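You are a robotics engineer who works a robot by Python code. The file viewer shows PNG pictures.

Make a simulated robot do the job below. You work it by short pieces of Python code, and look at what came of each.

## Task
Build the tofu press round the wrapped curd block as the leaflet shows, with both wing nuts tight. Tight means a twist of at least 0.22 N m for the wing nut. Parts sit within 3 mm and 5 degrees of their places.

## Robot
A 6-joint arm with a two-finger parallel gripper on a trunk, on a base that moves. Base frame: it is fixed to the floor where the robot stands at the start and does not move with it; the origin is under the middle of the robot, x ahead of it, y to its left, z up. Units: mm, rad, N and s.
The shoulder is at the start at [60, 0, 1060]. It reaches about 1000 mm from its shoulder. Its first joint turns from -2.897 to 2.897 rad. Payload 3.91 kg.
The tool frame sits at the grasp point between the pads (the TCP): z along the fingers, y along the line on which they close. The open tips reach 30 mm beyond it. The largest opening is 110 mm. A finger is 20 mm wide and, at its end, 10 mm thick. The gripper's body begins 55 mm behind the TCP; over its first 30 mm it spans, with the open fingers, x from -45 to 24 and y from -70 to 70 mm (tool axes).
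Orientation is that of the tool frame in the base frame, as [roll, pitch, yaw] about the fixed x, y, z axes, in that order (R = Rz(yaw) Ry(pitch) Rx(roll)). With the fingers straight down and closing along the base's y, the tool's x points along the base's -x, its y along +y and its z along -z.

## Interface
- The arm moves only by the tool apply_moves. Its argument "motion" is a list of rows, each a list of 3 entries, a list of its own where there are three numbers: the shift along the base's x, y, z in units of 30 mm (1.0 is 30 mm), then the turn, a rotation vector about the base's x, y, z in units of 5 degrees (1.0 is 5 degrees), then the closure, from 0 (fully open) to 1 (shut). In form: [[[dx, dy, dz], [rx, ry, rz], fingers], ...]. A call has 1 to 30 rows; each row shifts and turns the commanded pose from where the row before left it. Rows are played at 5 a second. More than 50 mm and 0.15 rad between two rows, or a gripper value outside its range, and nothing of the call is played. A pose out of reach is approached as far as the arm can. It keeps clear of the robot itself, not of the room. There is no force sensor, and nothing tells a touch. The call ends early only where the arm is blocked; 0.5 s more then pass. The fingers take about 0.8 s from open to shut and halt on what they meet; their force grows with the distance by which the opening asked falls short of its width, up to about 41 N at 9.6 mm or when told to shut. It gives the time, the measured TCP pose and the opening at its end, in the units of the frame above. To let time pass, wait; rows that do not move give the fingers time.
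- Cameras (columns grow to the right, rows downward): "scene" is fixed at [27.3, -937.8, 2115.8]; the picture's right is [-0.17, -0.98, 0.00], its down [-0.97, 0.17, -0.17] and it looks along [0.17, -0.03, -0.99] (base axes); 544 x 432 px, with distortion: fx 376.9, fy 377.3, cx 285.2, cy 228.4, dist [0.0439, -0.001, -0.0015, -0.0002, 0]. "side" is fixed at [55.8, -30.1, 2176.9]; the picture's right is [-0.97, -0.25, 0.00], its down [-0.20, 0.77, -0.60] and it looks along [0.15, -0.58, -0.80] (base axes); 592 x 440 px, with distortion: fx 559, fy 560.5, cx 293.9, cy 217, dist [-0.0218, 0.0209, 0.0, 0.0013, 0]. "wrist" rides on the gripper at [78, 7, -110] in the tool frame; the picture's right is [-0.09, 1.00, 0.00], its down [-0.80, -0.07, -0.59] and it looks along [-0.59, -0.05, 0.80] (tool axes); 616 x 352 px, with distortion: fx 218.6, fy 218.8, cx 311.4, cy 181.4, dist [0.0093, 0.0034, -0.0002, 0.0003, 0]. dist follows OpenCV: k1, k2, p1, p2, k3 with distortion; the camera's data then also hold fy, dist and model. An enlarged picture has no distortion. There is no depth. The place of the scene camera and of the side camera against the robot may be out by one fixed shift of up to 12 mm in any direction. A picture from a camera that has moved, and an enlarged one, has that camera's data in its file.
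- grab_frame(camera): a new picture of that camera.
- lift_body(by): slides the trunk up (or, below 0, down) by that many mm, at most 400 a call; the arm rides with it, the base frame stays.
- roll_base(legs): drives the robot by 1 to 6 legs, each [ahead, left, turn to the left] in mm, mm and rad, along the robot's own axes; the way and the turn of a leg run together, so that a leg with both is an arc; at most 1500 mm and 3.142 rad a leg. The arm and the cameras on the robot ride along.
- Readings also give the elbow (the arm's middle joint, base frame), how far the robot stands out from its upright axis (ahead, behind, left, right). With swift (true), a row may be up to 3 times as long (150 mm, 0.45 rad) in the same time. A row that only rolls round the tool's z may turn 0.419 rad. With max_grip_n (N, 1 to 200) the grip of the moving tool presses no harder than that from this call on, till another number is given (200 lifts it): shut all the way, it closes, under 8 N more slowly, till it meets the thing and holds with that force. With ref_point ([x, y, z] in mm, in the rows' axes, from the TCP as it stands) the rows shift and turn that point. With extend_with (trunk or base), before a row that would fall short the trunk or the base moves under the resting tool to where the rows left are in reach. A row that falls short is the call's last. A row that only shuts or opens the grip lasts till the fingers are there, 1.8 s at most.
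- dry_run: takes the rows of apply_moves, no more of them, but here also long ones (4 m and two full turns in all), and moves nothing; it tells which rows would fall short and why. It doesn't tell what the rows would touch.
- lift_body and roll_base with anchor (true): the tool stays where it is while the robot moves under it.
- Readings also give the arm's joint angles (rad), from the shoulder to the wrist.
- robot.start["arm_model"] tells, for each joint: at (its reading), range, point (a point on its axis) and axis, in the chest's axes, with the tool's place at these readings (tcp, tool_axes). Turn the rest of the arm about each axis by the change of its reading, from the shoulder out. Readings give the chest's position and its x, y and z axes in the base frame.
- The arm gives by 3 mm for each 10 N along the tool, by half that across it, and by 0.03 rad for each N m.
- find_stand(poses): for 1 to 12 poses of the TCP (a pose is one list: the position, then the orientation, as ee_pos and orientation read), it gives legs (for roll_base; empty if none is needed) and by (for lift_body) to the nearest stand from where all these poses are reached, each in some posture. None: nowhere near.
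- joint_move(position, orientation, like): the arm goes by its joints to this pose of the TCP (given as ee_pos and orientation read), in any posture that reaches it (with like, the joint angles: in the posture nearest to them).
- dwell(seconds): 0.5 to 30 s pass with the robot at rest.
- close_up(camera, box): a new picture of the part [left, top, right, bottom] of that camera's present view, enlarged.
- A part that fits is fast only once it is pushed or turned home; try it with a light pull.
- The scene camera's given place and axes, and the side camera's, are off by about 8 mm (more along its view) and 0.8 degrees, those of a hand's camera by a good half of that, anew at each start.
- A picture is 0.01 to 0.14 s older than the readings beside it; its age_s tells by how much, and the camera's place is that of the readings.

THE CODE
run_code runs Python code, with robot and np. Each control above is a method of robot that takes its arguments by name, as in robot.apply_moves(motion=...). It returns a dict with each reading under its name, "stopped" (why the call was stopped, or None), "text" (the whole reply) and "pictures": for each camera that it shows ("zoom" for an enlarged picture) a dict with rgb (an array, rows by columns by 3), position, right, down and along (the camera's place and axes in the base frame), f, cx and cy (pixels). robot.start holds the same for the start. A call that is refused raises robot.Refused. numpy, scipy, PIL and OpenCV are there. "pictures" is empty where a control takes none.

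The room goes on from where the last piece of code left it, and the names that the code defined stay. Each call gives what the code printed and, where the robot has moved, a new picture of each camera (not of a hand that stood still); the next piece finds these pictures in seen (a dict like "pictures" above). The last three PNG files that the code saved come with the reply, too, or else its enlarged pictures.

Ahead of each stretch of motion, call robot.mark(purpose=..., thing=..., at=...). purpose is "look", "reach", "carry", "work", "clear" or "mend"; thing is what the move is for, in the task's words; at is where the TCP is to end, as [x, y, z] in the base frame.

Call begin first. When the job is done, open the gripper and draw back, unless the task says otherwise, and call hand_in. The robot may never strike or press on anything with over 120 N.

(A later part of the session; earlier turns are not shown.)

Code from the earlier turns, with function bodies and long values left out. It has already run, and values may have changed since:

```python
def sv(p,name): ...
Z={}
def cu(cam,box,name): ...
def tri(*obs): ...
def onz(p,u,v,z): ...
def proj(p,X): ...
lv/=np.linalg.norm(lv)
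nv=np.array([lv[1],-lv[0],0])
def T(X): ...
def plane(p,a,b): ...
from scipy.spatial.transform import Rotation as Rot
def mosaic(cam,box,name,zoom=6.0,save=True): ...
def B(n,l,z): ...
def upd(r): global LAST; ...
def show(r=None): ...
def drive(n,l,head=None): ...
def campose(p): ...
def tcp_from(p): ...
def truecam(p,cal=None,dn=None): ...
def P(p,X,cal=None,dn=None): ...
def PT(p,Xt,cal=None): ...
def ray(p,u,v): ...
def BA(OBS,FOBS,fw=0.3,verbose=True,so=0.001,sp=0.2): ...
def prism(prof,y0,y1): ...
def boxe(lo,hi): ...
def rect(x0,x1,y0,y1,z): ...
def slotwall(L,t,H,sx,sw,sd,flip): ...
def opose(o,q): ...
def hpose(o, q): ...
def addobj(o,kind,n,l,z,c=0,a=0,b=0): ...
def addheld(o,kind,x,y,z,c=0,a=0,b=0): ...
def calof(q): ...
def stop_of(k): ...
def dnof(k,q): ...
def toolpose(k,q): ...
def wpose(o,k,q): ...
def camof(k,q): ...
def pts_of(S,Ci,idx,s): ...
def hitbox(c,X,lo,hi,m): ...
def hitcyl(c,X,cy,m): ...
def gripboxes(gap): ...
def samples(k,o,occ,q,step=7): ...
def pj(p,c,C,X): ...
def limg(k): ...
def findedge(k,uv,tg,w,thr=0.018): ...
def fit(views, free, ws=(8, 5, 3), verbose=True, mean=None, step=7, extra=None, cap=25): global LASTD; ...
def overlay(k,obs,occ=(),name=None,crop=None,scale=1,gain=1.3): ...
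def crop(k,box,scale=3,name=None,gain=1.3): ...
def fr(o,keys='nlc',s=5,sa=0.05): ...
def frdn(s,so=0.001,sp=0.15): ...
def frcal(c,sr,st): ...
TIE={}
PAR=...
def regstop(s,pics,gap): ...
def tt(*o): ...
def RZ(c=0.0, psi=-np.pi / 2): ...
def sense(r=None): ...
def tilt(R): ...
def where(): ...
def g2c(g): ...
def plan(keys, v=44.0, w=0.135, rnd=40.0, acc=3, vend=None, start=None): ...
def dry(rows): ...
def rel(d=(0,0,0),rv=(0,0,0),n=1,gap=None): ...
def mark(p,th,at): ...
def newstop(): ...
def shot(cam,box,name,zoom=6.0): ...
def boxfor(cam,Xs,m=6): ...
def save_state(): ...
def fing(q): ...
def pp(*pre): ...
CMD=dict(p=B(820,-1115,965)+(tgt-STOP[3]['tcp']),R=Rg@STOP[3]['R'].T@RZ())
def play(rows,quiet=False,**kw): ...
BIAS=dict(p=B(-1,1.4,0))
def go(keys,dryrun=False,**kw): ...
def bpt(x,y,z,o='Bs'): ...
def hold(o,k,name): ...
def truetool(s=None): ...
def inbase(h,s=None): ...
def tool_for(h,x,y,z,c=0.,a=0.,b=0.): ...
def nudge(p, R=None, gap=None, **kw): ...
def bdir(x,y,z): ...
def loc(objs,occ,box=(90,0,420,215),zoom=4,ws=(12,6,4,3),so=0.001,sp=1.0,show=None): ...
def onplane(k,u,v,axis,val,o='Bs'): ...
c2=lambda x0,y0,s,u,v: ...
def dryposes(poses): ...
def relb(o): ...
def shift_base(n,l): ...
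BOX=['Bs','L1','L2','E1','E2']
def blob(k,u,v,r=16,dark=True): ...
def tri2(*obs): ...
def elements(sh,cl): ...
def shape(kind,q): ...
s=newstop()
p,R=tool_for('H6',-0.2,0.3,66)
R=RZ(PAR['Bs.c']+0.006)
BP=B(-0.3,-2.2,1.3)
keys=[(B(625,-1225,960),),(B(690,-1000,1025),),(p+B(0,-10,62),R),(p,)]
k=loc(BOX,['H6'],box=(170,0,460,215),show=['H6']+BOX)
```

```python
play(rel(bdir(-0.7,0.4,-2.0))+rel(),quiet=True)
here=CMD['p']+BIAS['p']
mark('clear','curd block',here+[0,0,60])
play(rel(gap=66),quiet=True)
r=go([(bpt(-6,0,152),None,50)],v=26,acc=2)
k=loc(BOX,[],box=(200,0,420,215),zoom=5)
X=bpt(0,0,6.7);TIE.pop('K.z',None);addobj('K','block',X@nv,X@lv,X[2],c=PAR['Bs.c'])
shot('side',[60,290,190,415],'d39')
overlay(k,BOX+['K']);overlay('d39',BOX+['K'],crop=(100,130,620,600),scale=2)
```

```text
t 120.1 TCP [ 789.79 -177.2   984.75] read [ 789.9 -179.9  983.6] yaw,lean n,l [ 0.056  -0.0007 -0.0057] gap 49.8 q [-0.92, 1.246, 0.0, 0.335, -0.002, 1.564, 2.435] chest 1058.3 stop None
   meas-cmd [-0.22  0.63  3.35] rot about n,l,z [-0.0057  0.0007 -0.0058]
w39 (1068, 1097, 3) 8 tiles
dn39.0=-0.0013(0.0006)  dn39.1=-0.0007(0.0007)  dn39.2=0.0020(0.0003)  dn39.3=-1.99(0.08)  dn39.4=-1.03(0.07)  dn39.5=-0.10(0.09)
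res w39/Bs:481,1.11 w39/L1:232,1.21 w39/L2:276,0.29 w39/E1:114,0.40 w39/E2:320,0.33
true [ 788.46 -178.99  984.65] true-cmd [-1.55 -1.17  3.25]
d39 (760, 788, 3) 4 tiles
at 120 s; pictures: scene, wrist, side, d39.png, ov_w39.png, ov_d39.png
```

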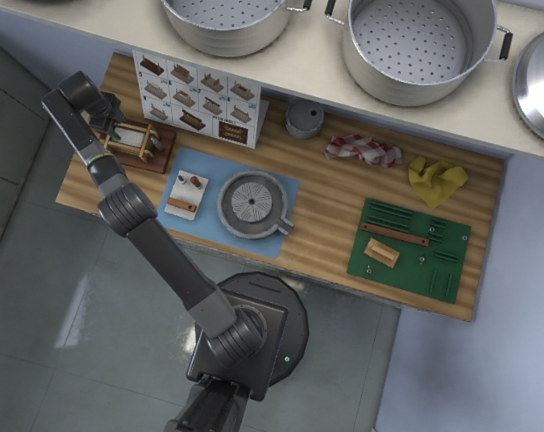

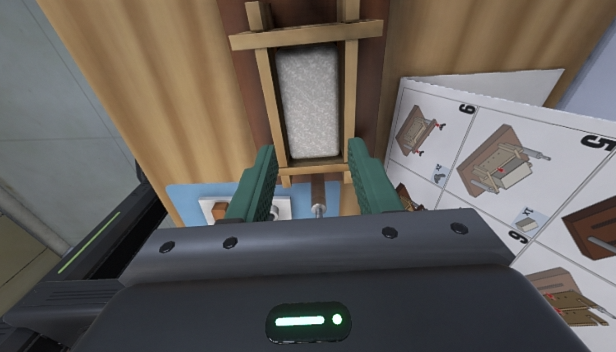

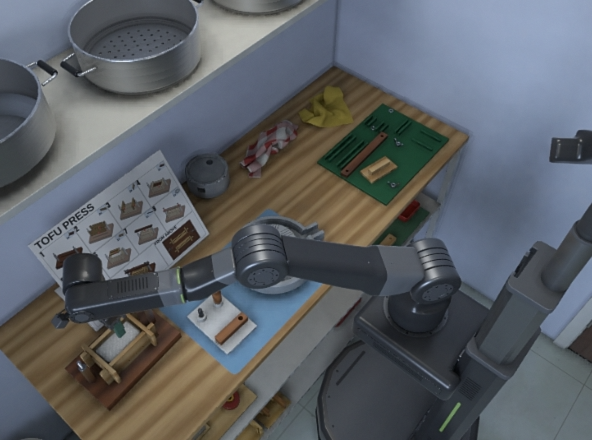

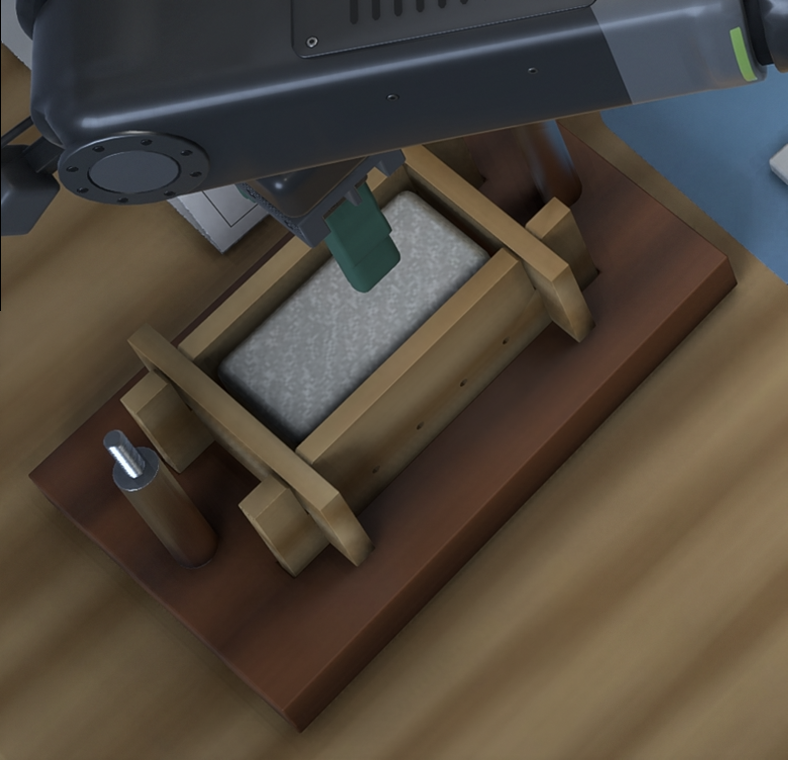

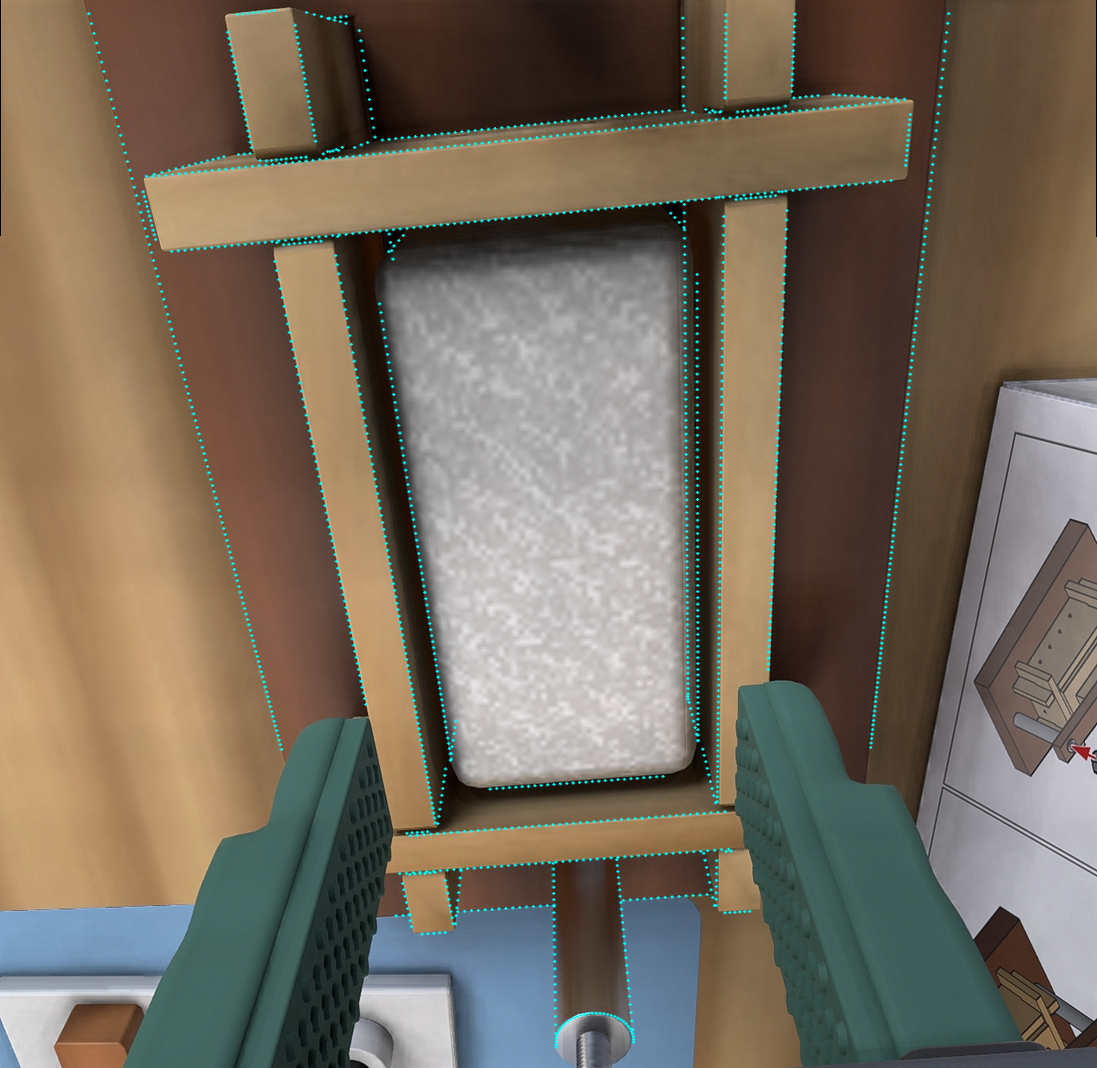

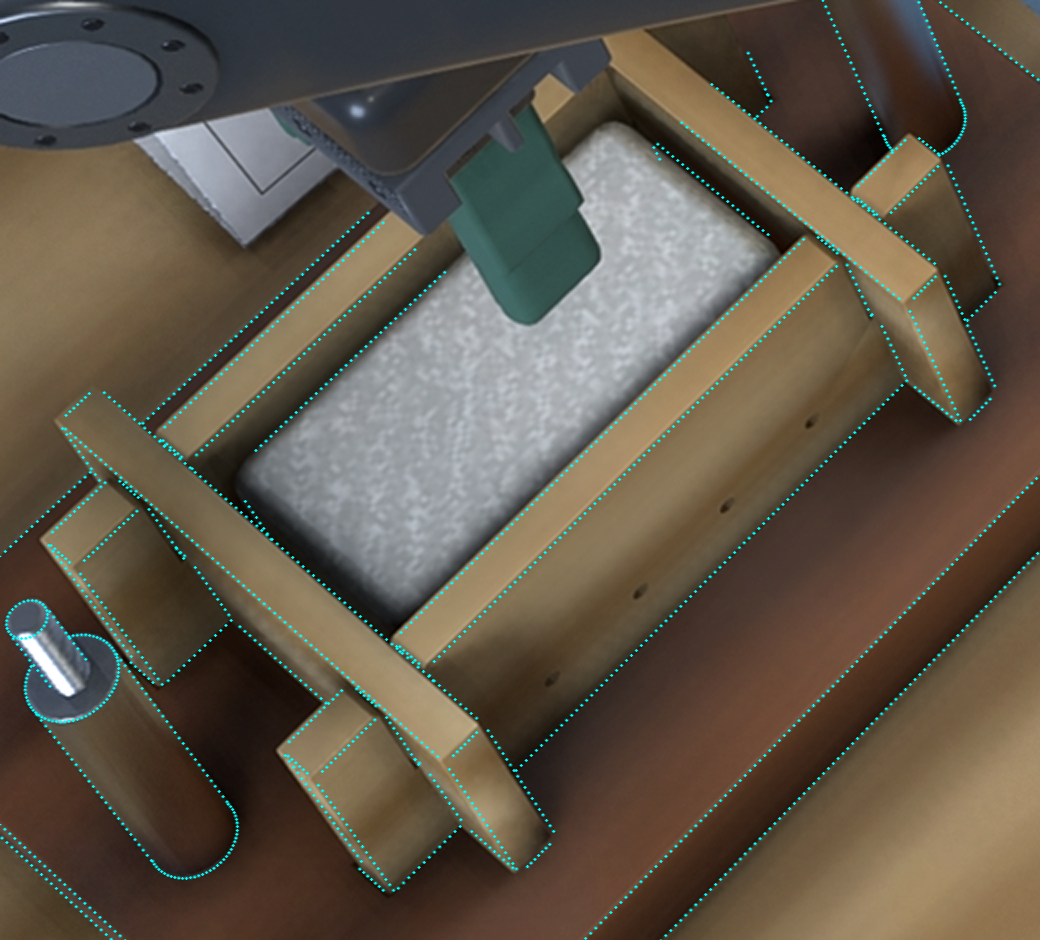

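```python
save_state()
BM=B(0.3,-1.5,2.4);BIAS['p']=BM
tgt=B(PAR['D.n'],PAR['D.l'],PAR['mat.z']+PAR['dH']+3.5+30);Rg=RZ(PAR['D.c']+0.005)
mark('reach','lid',tgt)
keys=[(B(775,-270,1005),),(tgt+B(0,30,105),Rg,40),(tgt+B(0,0,55),),(tgt,)]
go(keys,dryrun=True,rnd=[40,40,20],v=[48,49,40,28],acc=2.5)
r=go(keys,rnd=[40,40,20],v=[48,49,40,28],acc=2.5)
k=loc(['D','Rb','N1','N2'],[],box=(110,0,520,215),zoom=3.5,show=['D','Rb','N1','N2'])
print('target',T(tgt))
```

```text
24 rows: every row is in reach
t 125.9 TCP [  660.39 -1117.89   852.25] read [  660.6 -1118.    853. ] yaw,lean n,l [-0.2177 -0.0003 -0.0032] gap 40.9 q [0.665, 0.944, 0.0, 1.435, -0.003, 0.759, 1.126] chest 1060.0 stop None
   meas-cmd [-1.99 -0.13  2.24] rot about n,l,z [-0.0032  0.0003 -0.0082]
w40 (748, 1424, 3) 9 tiles
dn40.0=0.0001(0.0009)  dn40.1=-0.0002(0.0008)  dn40.2=0.0007(0.0006)  dn40.3=0.76(0.05)  dn40.4=-0.93(0.05)  dn40.5=0.13(0.08)
res w40/D:337,0.31 w40/Rb:288,0.13 w40/N1:87,0.46
true [  661.48 -1118.4    852.38] true-cmd [-0.9  -0.64  2.37]
target [  662.7 -1119.3   852.4]
at 126 s; pictures: scene, wrist, side, ov_w40.png
```

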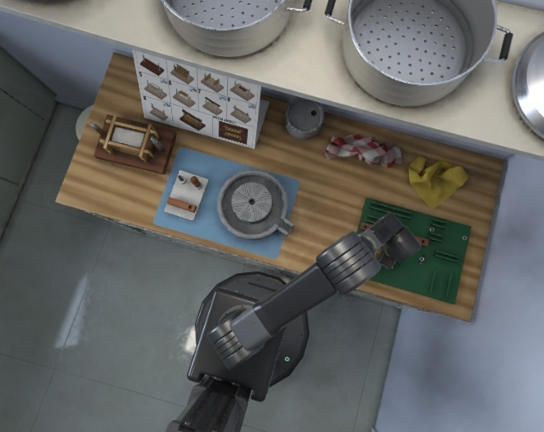

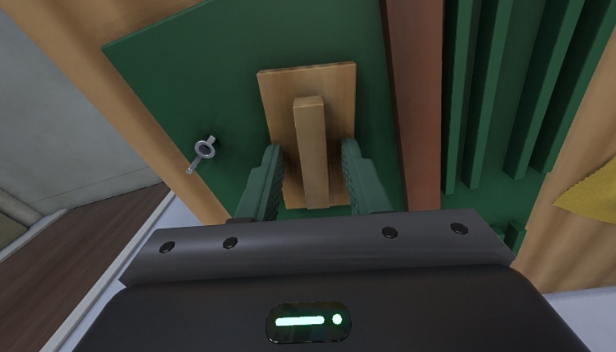

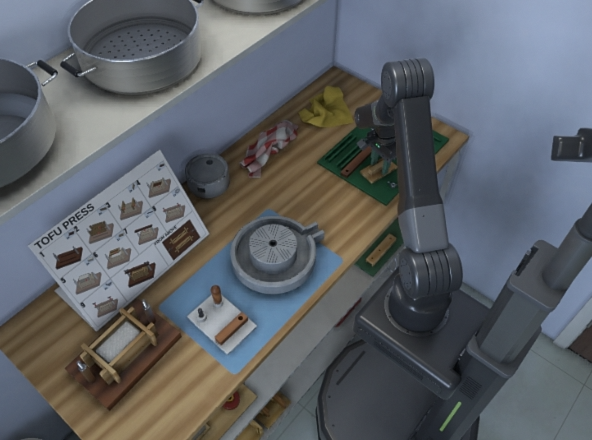

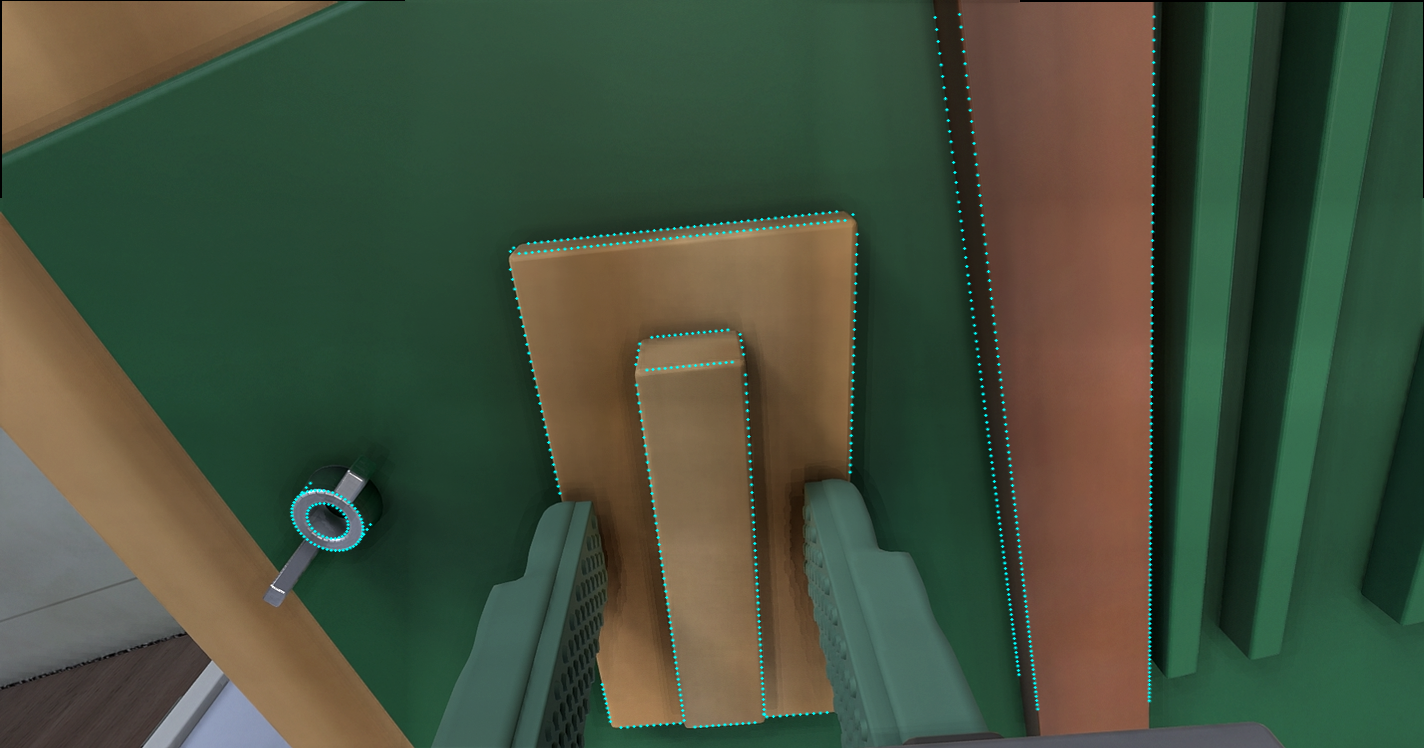

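```python
r=play(rel(gap=0),max_grip_n=30)
s=newstop();k='w%d'%s;mosaic('wrist',[240,40,380,220],k,4,save=False)['stop']=s
hold('D',k,'H7');PAR['H7.y']=0.1;PAR['H7.z']=42.4;PAR['H7.c']=0
fit({k:(['H7'],[])},{'H7.x':2,'H7.y':0.5,'H7.z':1.5,'H7.a':0.005,'H7.b':0.005,'H7.c':0.005},ws=(12,6,3))
p,R=tool_for('H7',-0.3,0.5,66)
R=RZ(PAR['Bs.c']+0.006)
BP=B(-1.0,-1.6,2.6);BIAS['p']=BP
here=CMD['p']+BIAS['p']
mark('carry','lid',p-[0,0,12])
keys=[([here[0],here[1],930],),(B(700,-950,1000),),(p+B(0,-10,62),R),(p,)]
r=go(keys,rnd=[35,80,22],v=[40,49,49,26],acc=2.5)
k=loc(BOX,['H7','K'],box=(170,0,460,215))
fit({k:(['H7'],[])},{'H7.x':1,'H7.y':0.3,'H7.z':0.7,'H7.a':0.005,'H7.b':0.005,'H7.c':0.005},ws=(8,5,3))
inbase('H7');overlay(k,['H7']+BOX,['K'])
```

```text
t 128.3 TCP [  661.16 -1117.97   853.57] read [  661.1 -1118.2   853.3] yaw,lean n,l [-0.2191 -0.0038 -0.0037] gap 16.9 q [0.663, 0.944, 0.0, 1.433, -0.007, 0.763, 1.133] chest 1060.0 stop None
   meas-cmd [-1.22 -0.21  3.57] rot about n,l,z [-0.0037  0.0038 -0.0096]
w41 (718, 615, 3) 3 tiles
H7.x=-0.73  H7.y=1.89  H7.z=43.54  H7.a=-0.0029  H7.b=-0.0044  H7.c=0.0046
H7.x=-0.39(0.06)  H7.y=0.08(0.06)  H7.z=42.53(0.15)  H7.a=-0.0027(0.0027)  H7.b=-0.0034(0.0030)  H7.c=-0.0025(0.0014)
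res w41/H7:304,0.23
t 134.7 TCP [ 788.87 -172.75  940.28] read [ 789.2 -174.3  937.6] yaw,lean n,l [ 0.0484 -0.     -0.0061] gap 16.9 q [-0.923, 1.292, 0.0, 0.367, -0.003, 1.485, 2.447] chest 1060.3 stop None
   meas-cmd [-1.07 -0.52  3.65] rot about n,l,z [-0.0061 -0.     -0.0075]
w42 (855, 1154, 3) 9 tiles
dn42.0=-0.0005(0.0007)  dn42.1=-0.0007(0.0008)  dn42.2=0.0009(0.0004)  dn42.3=-1.79(0.06)  dn42.4=-0.87(0.05)  dn42.5=-1.61(0.11)
res w42/Bs:261,1.70 w42/L1:182,0.42 w42/L2:141,0.34 w42/E1:43,0.35 w42/E2:309,0.48
true [ 787.64 -174.31  938.67] true-cmd [-2.3  -2.09  2.04]
H7.x=-0.36(0.07)  H7.y=0.10(0.07)  H7.z=42.61(0.15)  H7.a=-0.0010(0.0027)  H7.b=-0.0054(0.0031)  H7.c=-0.0023(0.0016)
res w42/H7:301,0.36
H7 in base frame [-0.81  1.66 65.37] angles [-0.0016  0.0009 -0.003 ]
at 135 s; pictures: scene, wrist, side, ov_w42.png
```

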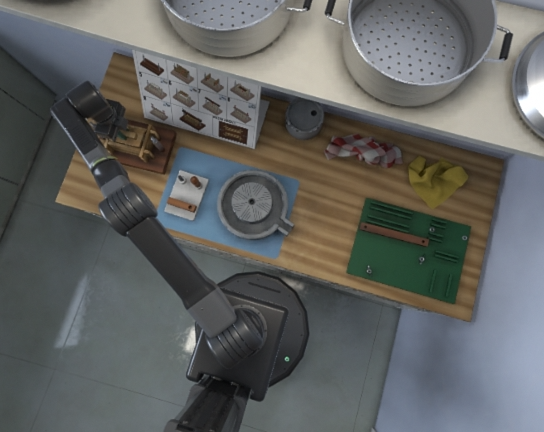

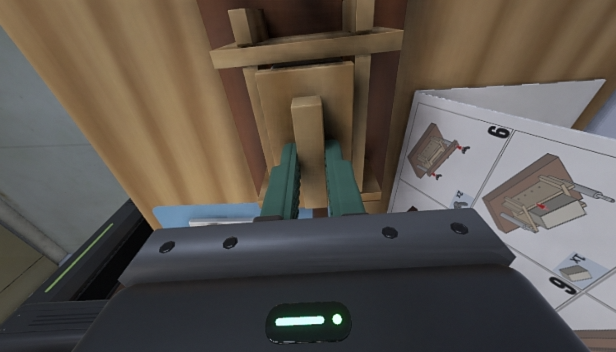

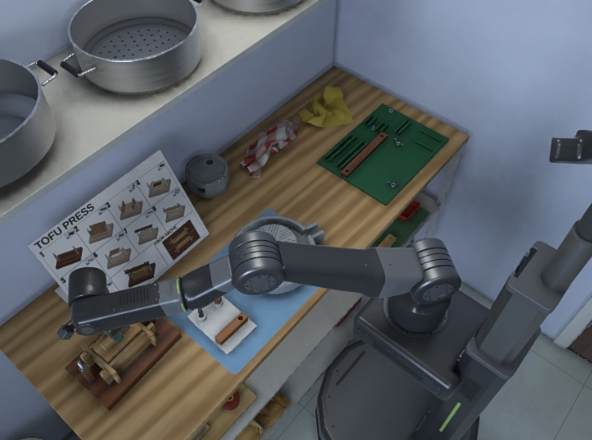

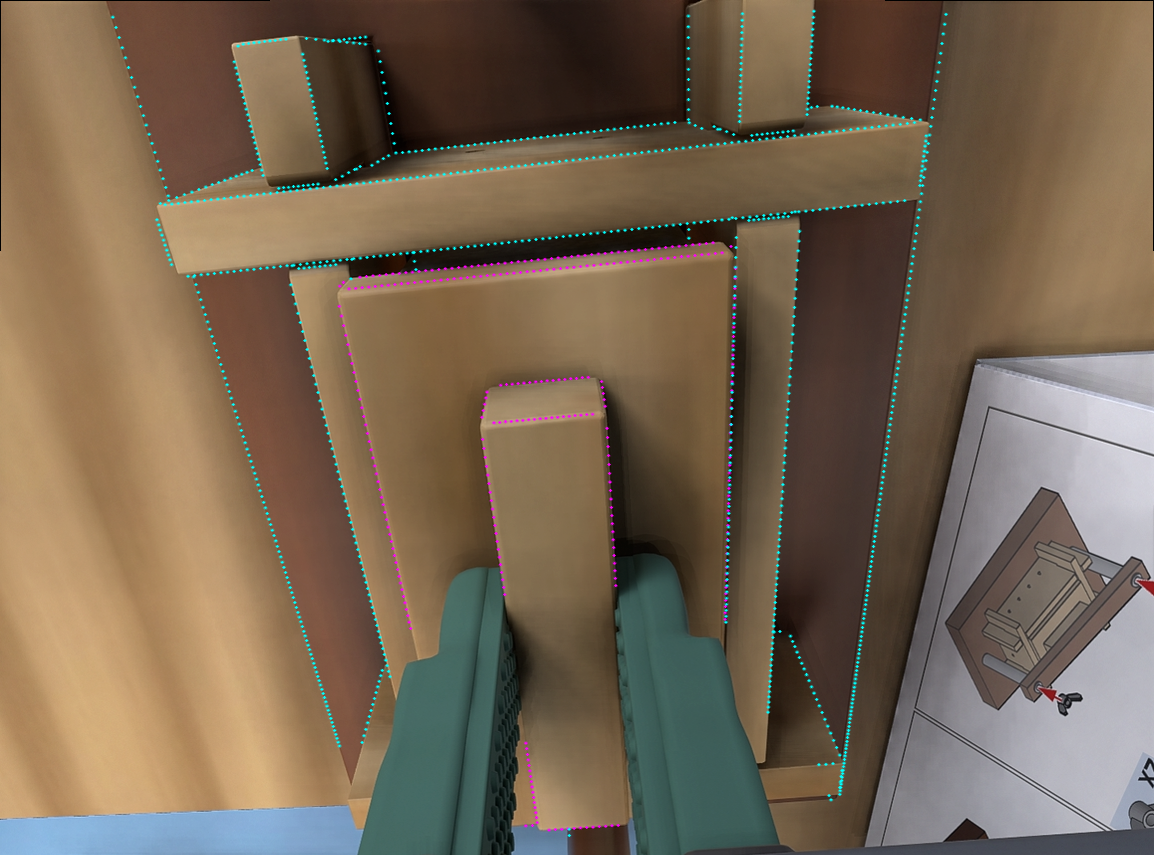

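```python
r=play(rel(bdir(0.3,-0.8,-2),rv=(0,0,0.002))+rel((0,0,-11),n=3))
k=loc(['L1','L2','E1','E2'],['H7','K','Bs'],box=(170,0,460,215),show=['H7']+BOX);inbase('H7')
```

```text
t 135.6 TCP [ 789.44 -173.23  927.17] read [ 789.  -173.3  928.3] yaw,lean n,l [ 0.0486  0.0002 -0.0048] gap 16.9 q [-0.923, 1.306, 0.0, 0.368, -0.002, 1.47, 2.445] chest 1060.3 stop None
   meas-cmd [-1.28 -1.35  3.54] rot about n,l,z [-0.0048 -0.0002 -0.0092]
w43 (855, 1154, 3) 9 tiles
dn43.0=-0.0001(0.0008)  dn43.1=0.0004(0.0009)  dn43.2=0.0004(0.0004)  dn43.3=-0.98(0.05)  dn43.4=-0.56(0.05)  dn43.5=0.23(0.10)
res w43/L1:177,0.37 w43/L2:195,0.54 w43/E1:36,0.14 w43/E2:330,0.61
true [ 788.8  -174.17  927.4 ] true-cmd [-1.92 -2.28  3.77]
H7 in base frame [-0.67  0.53 54.1 ] angles [-0.0007 -0.0003 -0.0032]
at 136 s; pictures: scene, wrist, side, ov_w43.png
```

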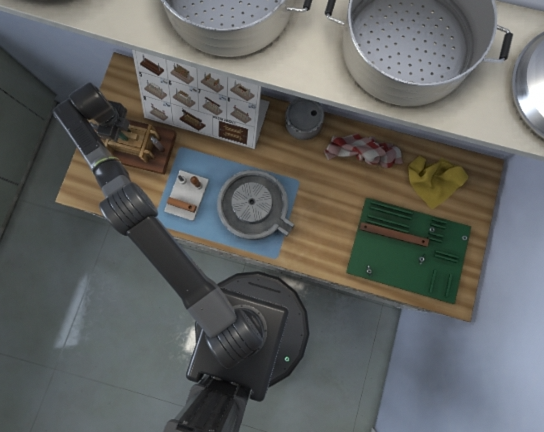

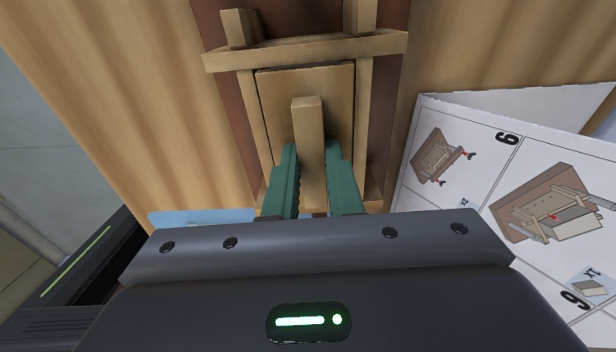

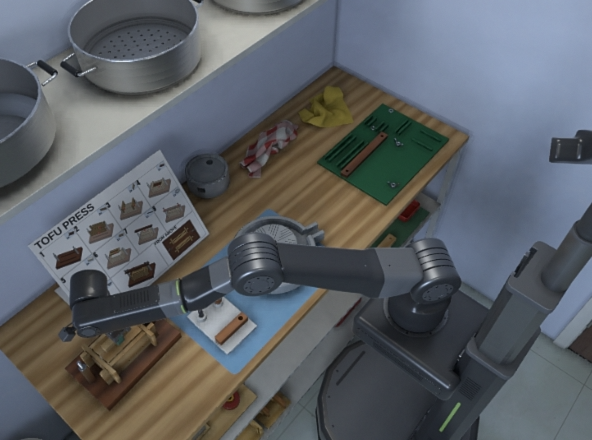

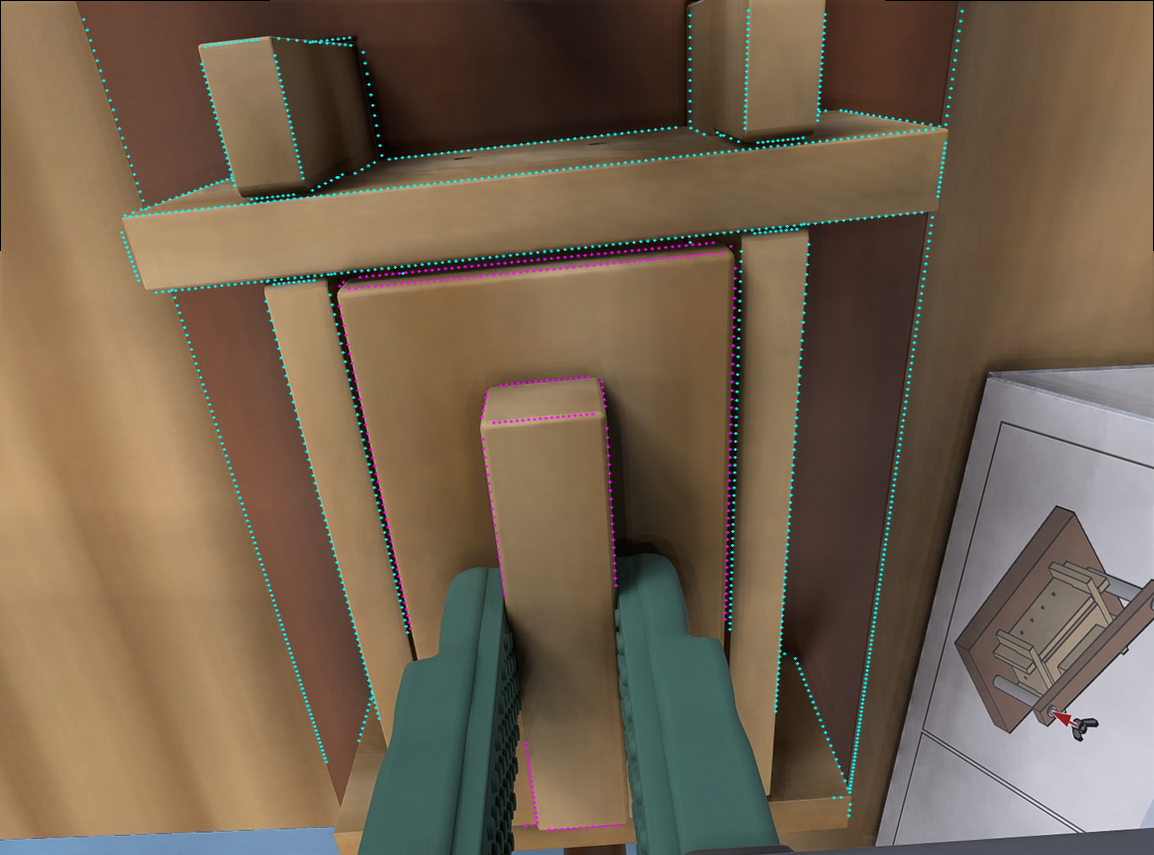

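```python
x,e=inbase('H7');X=bpt(*x);TIE.pop('D.z',None);addobj('D','lid',X@nv,X@lv,X[2],c=PAR['Bs.c']+e[2])
def onz2(k,u,v,z):
    c,C=camof(k,PAR);p_=Z[k];d=C@np.array([(u-p_['cx'])/p_['f'],(v-p_['cy'])/p_['f'],1]);return T(c+d*(z-c[2])/d[2])
# rail corners seen in two wrist pictures
print('E rail1 top left-end near',T(tri2(('w22',496,473),('w28',1084,96))),'far',T(tri2(('w22',532,468),('w28',1129,92))))
print('E rail1 top right-end near',T(tri2(('w22',564,684),('w28',1064,409))),'far',T(tri2(('w22',595,682),('w28',1102,407))))
print('E rail2 top right-end near',T(tri2(('w23',656,674),('w28',1159,401))),'far',T(tri2(('w23',686,672),('w28',1197,399))))
print('E rail2 top left-end near',T(tri2(('w23',603,461),('w28',1193,84))),'far',T(tri2(('w23',637,457),('w28',1245,80))))
for z in(818,820):
    print(z,'L rail ends',onz2('w40',1168,678,z),onz2('w40',1195,675,z),onz2('w40',1252,659,z),onz2('w40',1280,656,z))
    print(z,'E rail3',onz2('w28',1332,386,z),onz2('w28',1368,383,z),onz2('w28',1409,61,z),onz2('w28',1452,58,z))
print(T(opose('Rb',PAR)[0]@[-57,0,0]+opose('Rb',PAR)[1]))
crop('w28',(1040,40,1470,430),2.5,gain=2)
```

```text
H7 in base frame [-0.67  0.53 54.1 ] angles [-0.0007 -0.0003 -0.0032]
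E rail1 top left-end near [  755.  -1259.7   821.9] far [  762.1 -1259.6   821.6]
E rail1 top right-end near [  755.1 -1308.6   823. ] far [  762.3 -1308.6   823.1]
E rail2 top right-end near [  773.2 -1308.6   822.8] far [  780.2 -1308.5   823.3]
E rail2 top left-end near [  772.7 -1259.9   820.8] far [  780.  -1259.5   822.5]
818 L rail ends [  757.8 -1194.2   818. ] [  764.1 -1195.3   818. ] [  776.9 -1194.1   818. ] [  783.3 -1195.2   818. ]
818 E rail3 [  808.2 -1310.1   818. ] [  815.1 -1310.    818. ] [  807.5 -1259.2   818. ] [  814.3 -1259.4   818. ]
820 L rail ends [  756.8 -1192.1   820. ] [  763.  -1193.1   820. ] [  775.6 -1192.    820. ] [  781.9 -1193.1   820. ]
820 E rail3 [  807.2 -1309.4   820. ] [  814.  -1309.4   820. ] [  806.4 -1259.1   820. ] [  813.1 -1259.3   820. ]
[  738.2 -1200.2   810. ]
at 136 s; pictures: cr_w28.png
```

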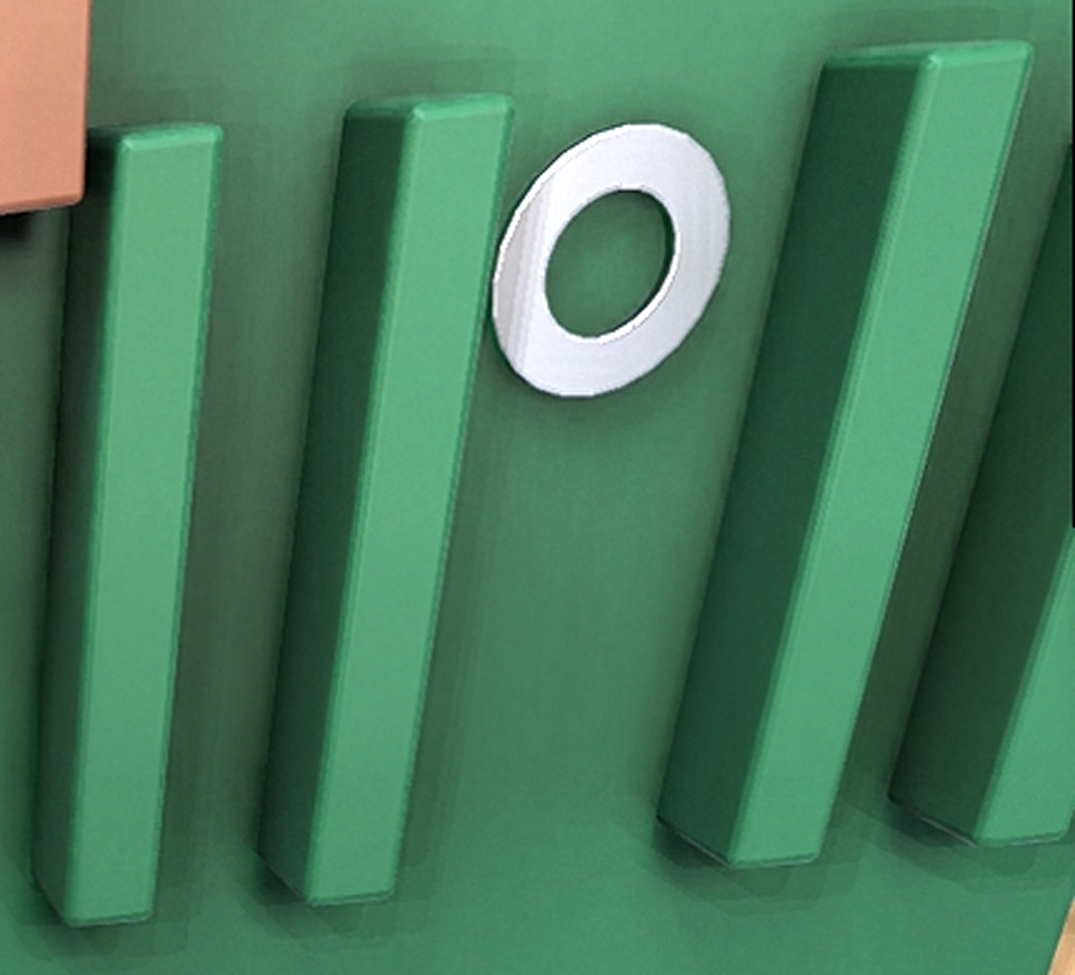

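```python
here=CMD['p']+BIAS['p']
mark('clear','lid',here+[0,0,80])
play(rel((0,0,0.8),gap=38),quiet=True)
BM=B(-0.2,-1.1,2.4);BIAS['p']=BM
Rr,tr=opose('Rb',PAR);tgt=Rr@[-63.5,0,33]+tr;Rg=RZ(PAR['Rb.c']+0.008)
here=CMD['p']+BIAS['p']
mark('reach','bar',tgt)
keys=[([here[0],here[1],1005],),(tgt+B(0,25,120),Rg,44),(tgt+B(0,0,60),),(tgt,)]
go(keys,dryrun=True,rnd=[25,45,20],v=[44,49,40,24],acc=2.5)
r=go(keys,rnd=[25,45,20],v=[44,49,40,24],acc=2.5)
k=loc(['Rb','N2','W1'],[],box=(130,0,460,215),zoom=4,show=['Rb','N2','W1'])
print('target',T(tgt))
```

```text
28 rows: every row is in reach
t 143.4 TCP [  737.16 -1206.67   843.02] read [  736.9 -1206.4   842.1] yaw,lean n,l [ 0.0294 -0.0027 -0.0089] gap 43.1 q [0.696, 1.143, 0.0, 0.997, -0.01, 0.998, 0.852] chest 1060.3 stop None
   meas-cmd [-1.47 -1.11  2.39] rot about n,l,z [-0.0089  0.0026 -0.0088]
w44 (856, 1313, 3) 9 tiles
dn44.0=0.0000(0.0010)  dn44.1=-0.0000(0.0010)  dn44.2=0.0002(0.0007)  dn44.3=0.66(0.17)  dn44.4=0.43(0.34)  dn44.5=-1.22(0.37)
res w44/Rb:446,0.15
true [  737.56 -1206.     841.8 ] true-cmd [-1.06 -0.44  1.17]
target [  738.4 -1206.7   843. ]
at 143 s; pictures: scene, wrist, side, ov_w44.png
```

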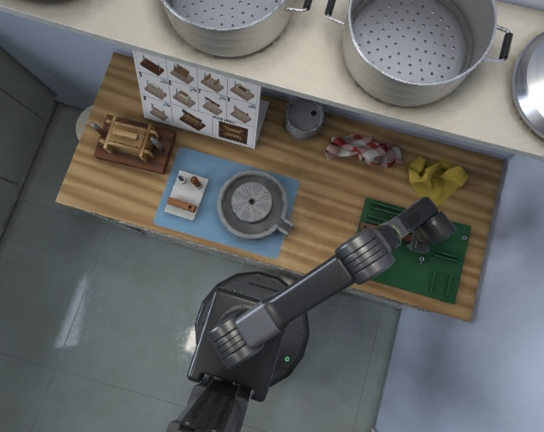

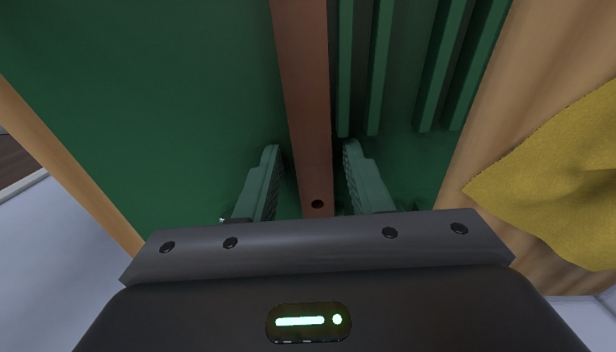

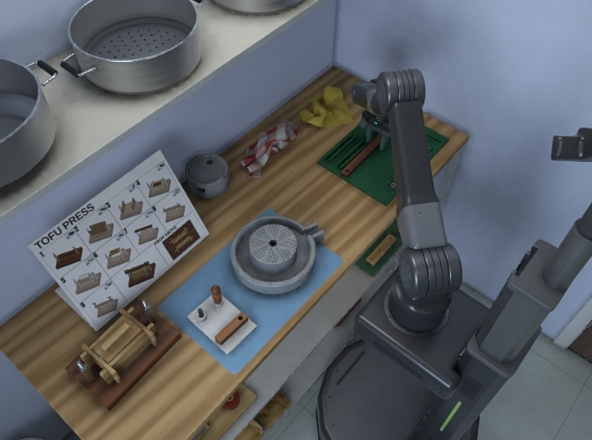

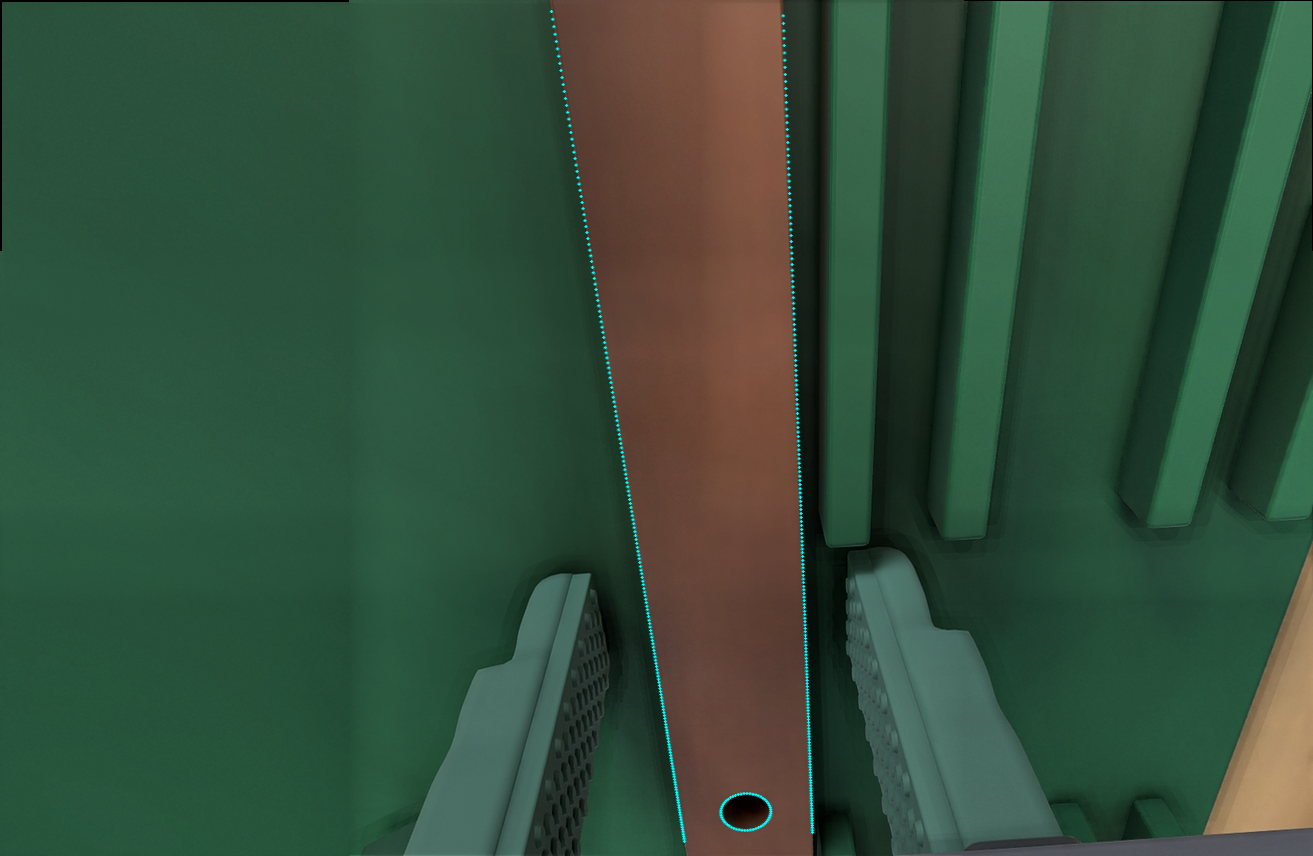

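```python
r=play(rel(gap=0),max_grip_n=41)
hold('Rb','w44','H8');PAR['H8.y']=0.1;PAR['H8.c']=0
s=newstop();k='w%d'%s;mosaic('wrist',[250,0,370,220],k,5,save=False)['stop']=s
fit({k:(['H8'],[])},{'H8.x':1,'H8.y':0.5,'H8.z':1,'H8.b':0.003,'H8.c':0.005},ws=(12,6,3))
p,R=tool_for('H8',0,0,116)
mark('carry','bar',p-[0,0,33])
r=play(plan([(CMD['p']+[0,0,40],)],start=(CMD['p'],CMD['R']),v=18,acc=2))
s=newstop();k2='w%d'%s;mosaic('wrist',[250,0,370,220],k2,5,save=False)['stop']=s
fit({k2:(['H8'],[])},{'H8.x':1,'H8.y':0.5,'H8.z':1,'H8.b':0.02,'H8.c':0.005},ws=(12,6,3))
shot('side',[320,110,410,190],'d46');overlay('d46',['H8'],scale=1.5);overlay(k2,['H8'])
```

```text
t 144.6 TCP [  737.05 -1206.21   843.18] read [  736.7 -1206.9   842.1] yaw,lean n,l [ 0.0362  0.003  -0.005 ] gap 25.0 q [0.698, 1.143, 0.0, 0.997, -0.003, 0.995, 0.84] chest 1060.3 stop None
   meas-cmd [-1.57 -0.66  2.56] rot about n,l,z [-0.005 -0.003 -0.002]
H8.x=63.10  H8.y=0.90  H8.z=31.21  H8.a=-0.0029  H8.b=-0.0088  H8.c=0.0006
w45 (1094, 615, 3) 4 tiles
H8.x=63.13(0.33)  H8.y=0.50(0.04)  H8.z=31.16(0.31)  H8.b=-0.0085(0.0028)  H8.c=-0.0062(0.0008)
res w45/H8:365,0.19
t 145.8 TCP [  736.1  -1206.49   882.96] read [  737.5 -1206.1   882.1] yaw,lean n,l [ 0.0365  0.0038 -0.0048] gap 25.0 q [0.698, 1.08, 0.0, 0.995, -0.002, 1.059, 0.838] chest 1060.3 stop None
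   meas-cmd [-2.53 -0.93  2.33] rot about n,l,z [-0.0048 -0.0038 -0.0016]
w46 (1094, 615, 3) 4 tiles
H8.x=63.21(0.50)  H8.y=0.50(0.04)  H8.z=31.16(0.36)  H8.b=-0.0072(0.0073)  H8.c=-0.0062(0.0009)
res w46/H8:365,0.22
d46 (484, 592, 3) 2 tiles
at 146 s; pictures: scene, wrist, side, d46.png, ov_d46.png, ov_w46.png
```

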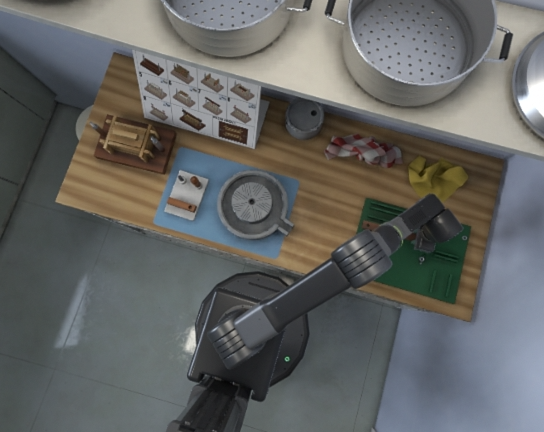

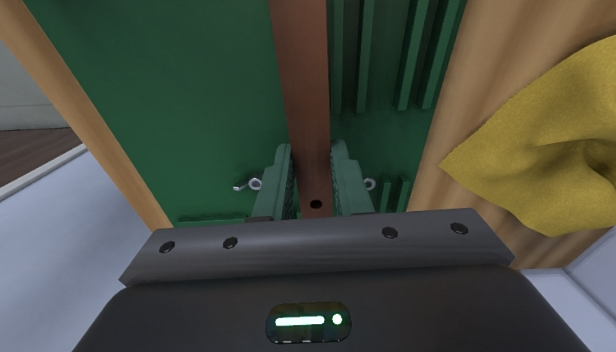

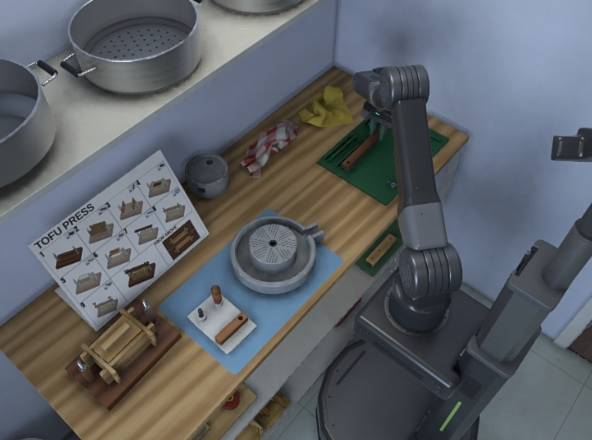

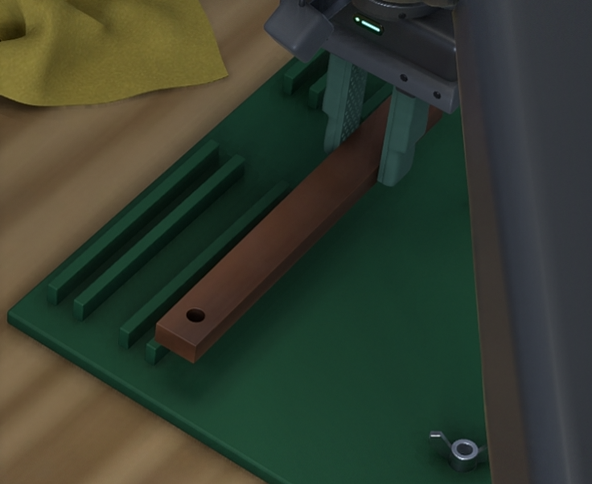

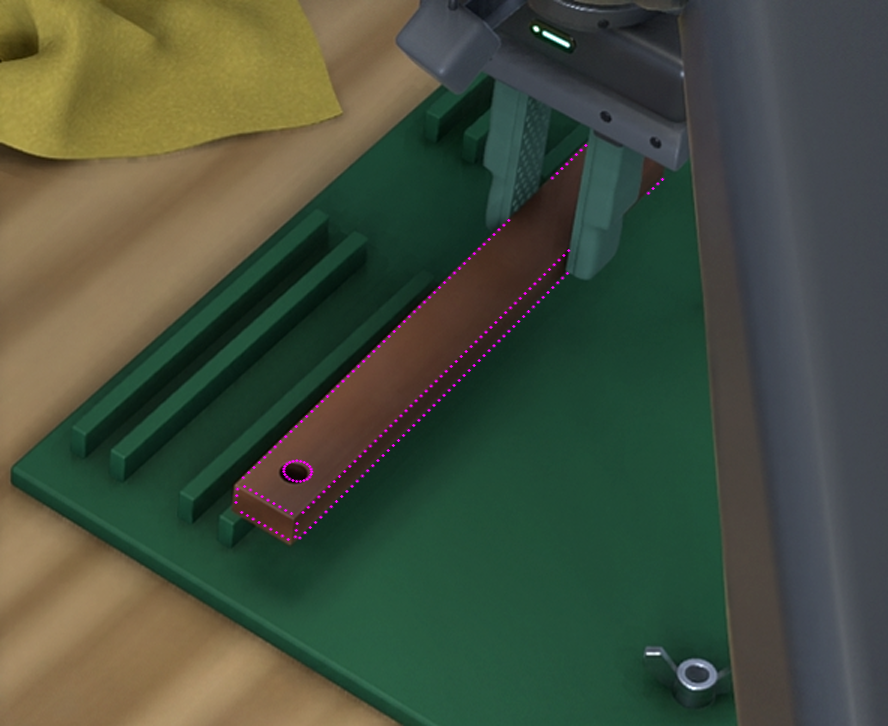

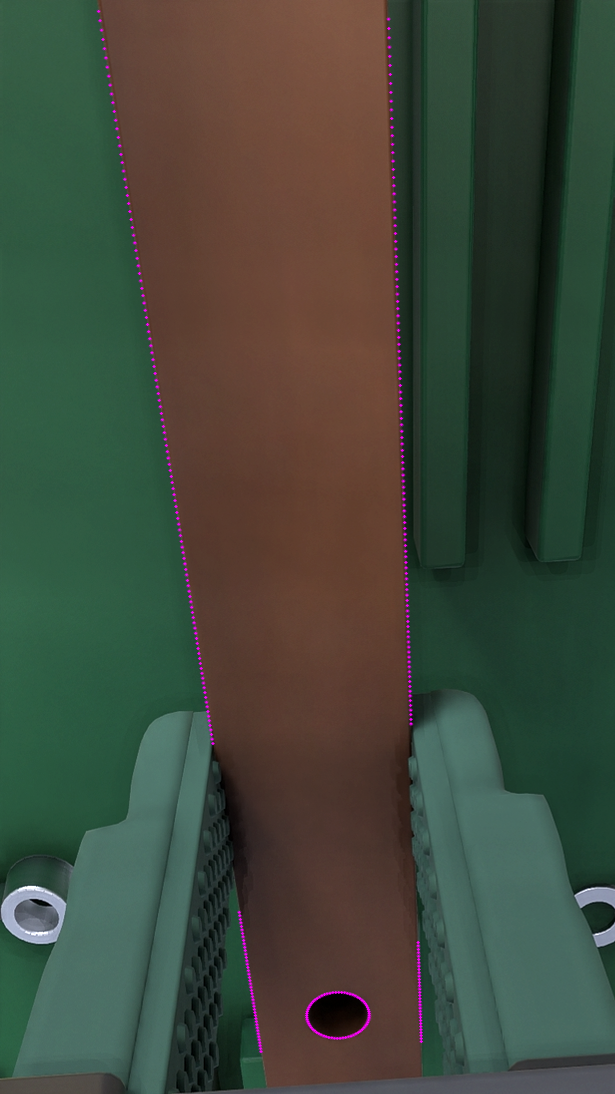

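```python
p,R=tool_for('H8',0,0,118,b=0.015)
print(T(p),tilt(R))
R=Rot.from_rotvec(B(0.005,0,0.007)).as_matrix()@R
BP=B(-1.4,-1.6,2.5);BIAS['p']=BP
keys=[(B(740,-1190,930),),(B(760,-1000,1005),),(p+B(0,-25,28),R),(p,)]
go(keys,dryrun=True,rnd=[25,80,18],v=[40,49,49,20],acc=3)
r=go(keys,rnd=[25,80,18],v=[40,49,49,20],acc=3)
def holes(h='H8'):
    Rt,t_=truetool();Rh,th=hpose(h,PAR);Rb,tb=opose('Bs',PAR)
    o=[Rb.T@(t_+Rt@(th+Rh@np.array([sg*PAR['rx'],0,0]))-tb)-[sg*PAR['px'],0,PAR['sh']] for sg in(1,-1)]
    print('hole-stud left',o[0].round(2),'right',o[1].round(2));return o
k=loc(BOX+['D'],['H8','K'],box=(170,0,460,215))
fit({k:(['H8'],[])},{'H8.x':0.5,'H8.y':0.3,'H8.z':0.5,'H8.b':0.003,'H8.c':0.003},ws=(8,5,3))
inbase('H8');holes()
shot('side',[60,290,190,415],'d47');shot('scene',[82,100,180,175],'s47')
overlay(k,['H8','D']+BOX,['K']);overlay('d47',['H8','D']+BOX,['K']);overlay('s47',['H8','D']+BOX,['K'],scale=1.5)
```

```text
[ 792.5 -236.5  981.3] [ 0.056  -0.0018 -0.0223]
25 rows: every row is in reach
t 151.9 TCP [ 793.87 -233.79  982.74] read [ 792.6 -235.4  981.8] yaw,lean n,l [ 0.0616 -0.0053 -0.0217] gap 25.0 q [-0.871, 1.127, 0.0, 0.588, -0.01, 1.443, 2.382] chest 1061.0 stop None
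   meas-cmd [-0.05  1.08  3.98] rot about n,l,z [-0.0043  0.0036 -0.0015]
w47 (855, 1154, 3) 9 tiles
dn47.0=-0.0008(0.0009)  dn47.1=-0.0004(0.0009)  dn47.2=0.0008(0.0006)  dn47.3=-2.13(0.10)  dn47.4=-0.47(0.13)  dn47.5=-1.12(0.17)
res w47/Bs:192,1.18 w47/L1:186,0.54 w47/L2:189,0.45 w47/E1:129,0.77 w47/D:158,0.64
true [ 792.16 -235.14  981.61] true-cmd [-1.75 -0.27  2.85]
H8.x=63.09(0.31)  H8.y=0.45(0.06)  H8.z=31.39(0.31)  H8.b=-0.0075(0.0027)  H8.c=-0.0058(0.0010)
res w47/H8:352,0.26
H8 in base frame [  1.23   0.81 118.15] angles [0.0028 0.0145 0.0067]
hole-stud left [1.08 1.49 5.53] right [1.38 0.13 8.49]
d47 (760, 788, 3) 4 tiles
s47 (447, 579, 3) 4 tiles
at 152 s; pictures: scene, wrist, side, ov_w47.png, ov_d47.png, ov_s47.png
```

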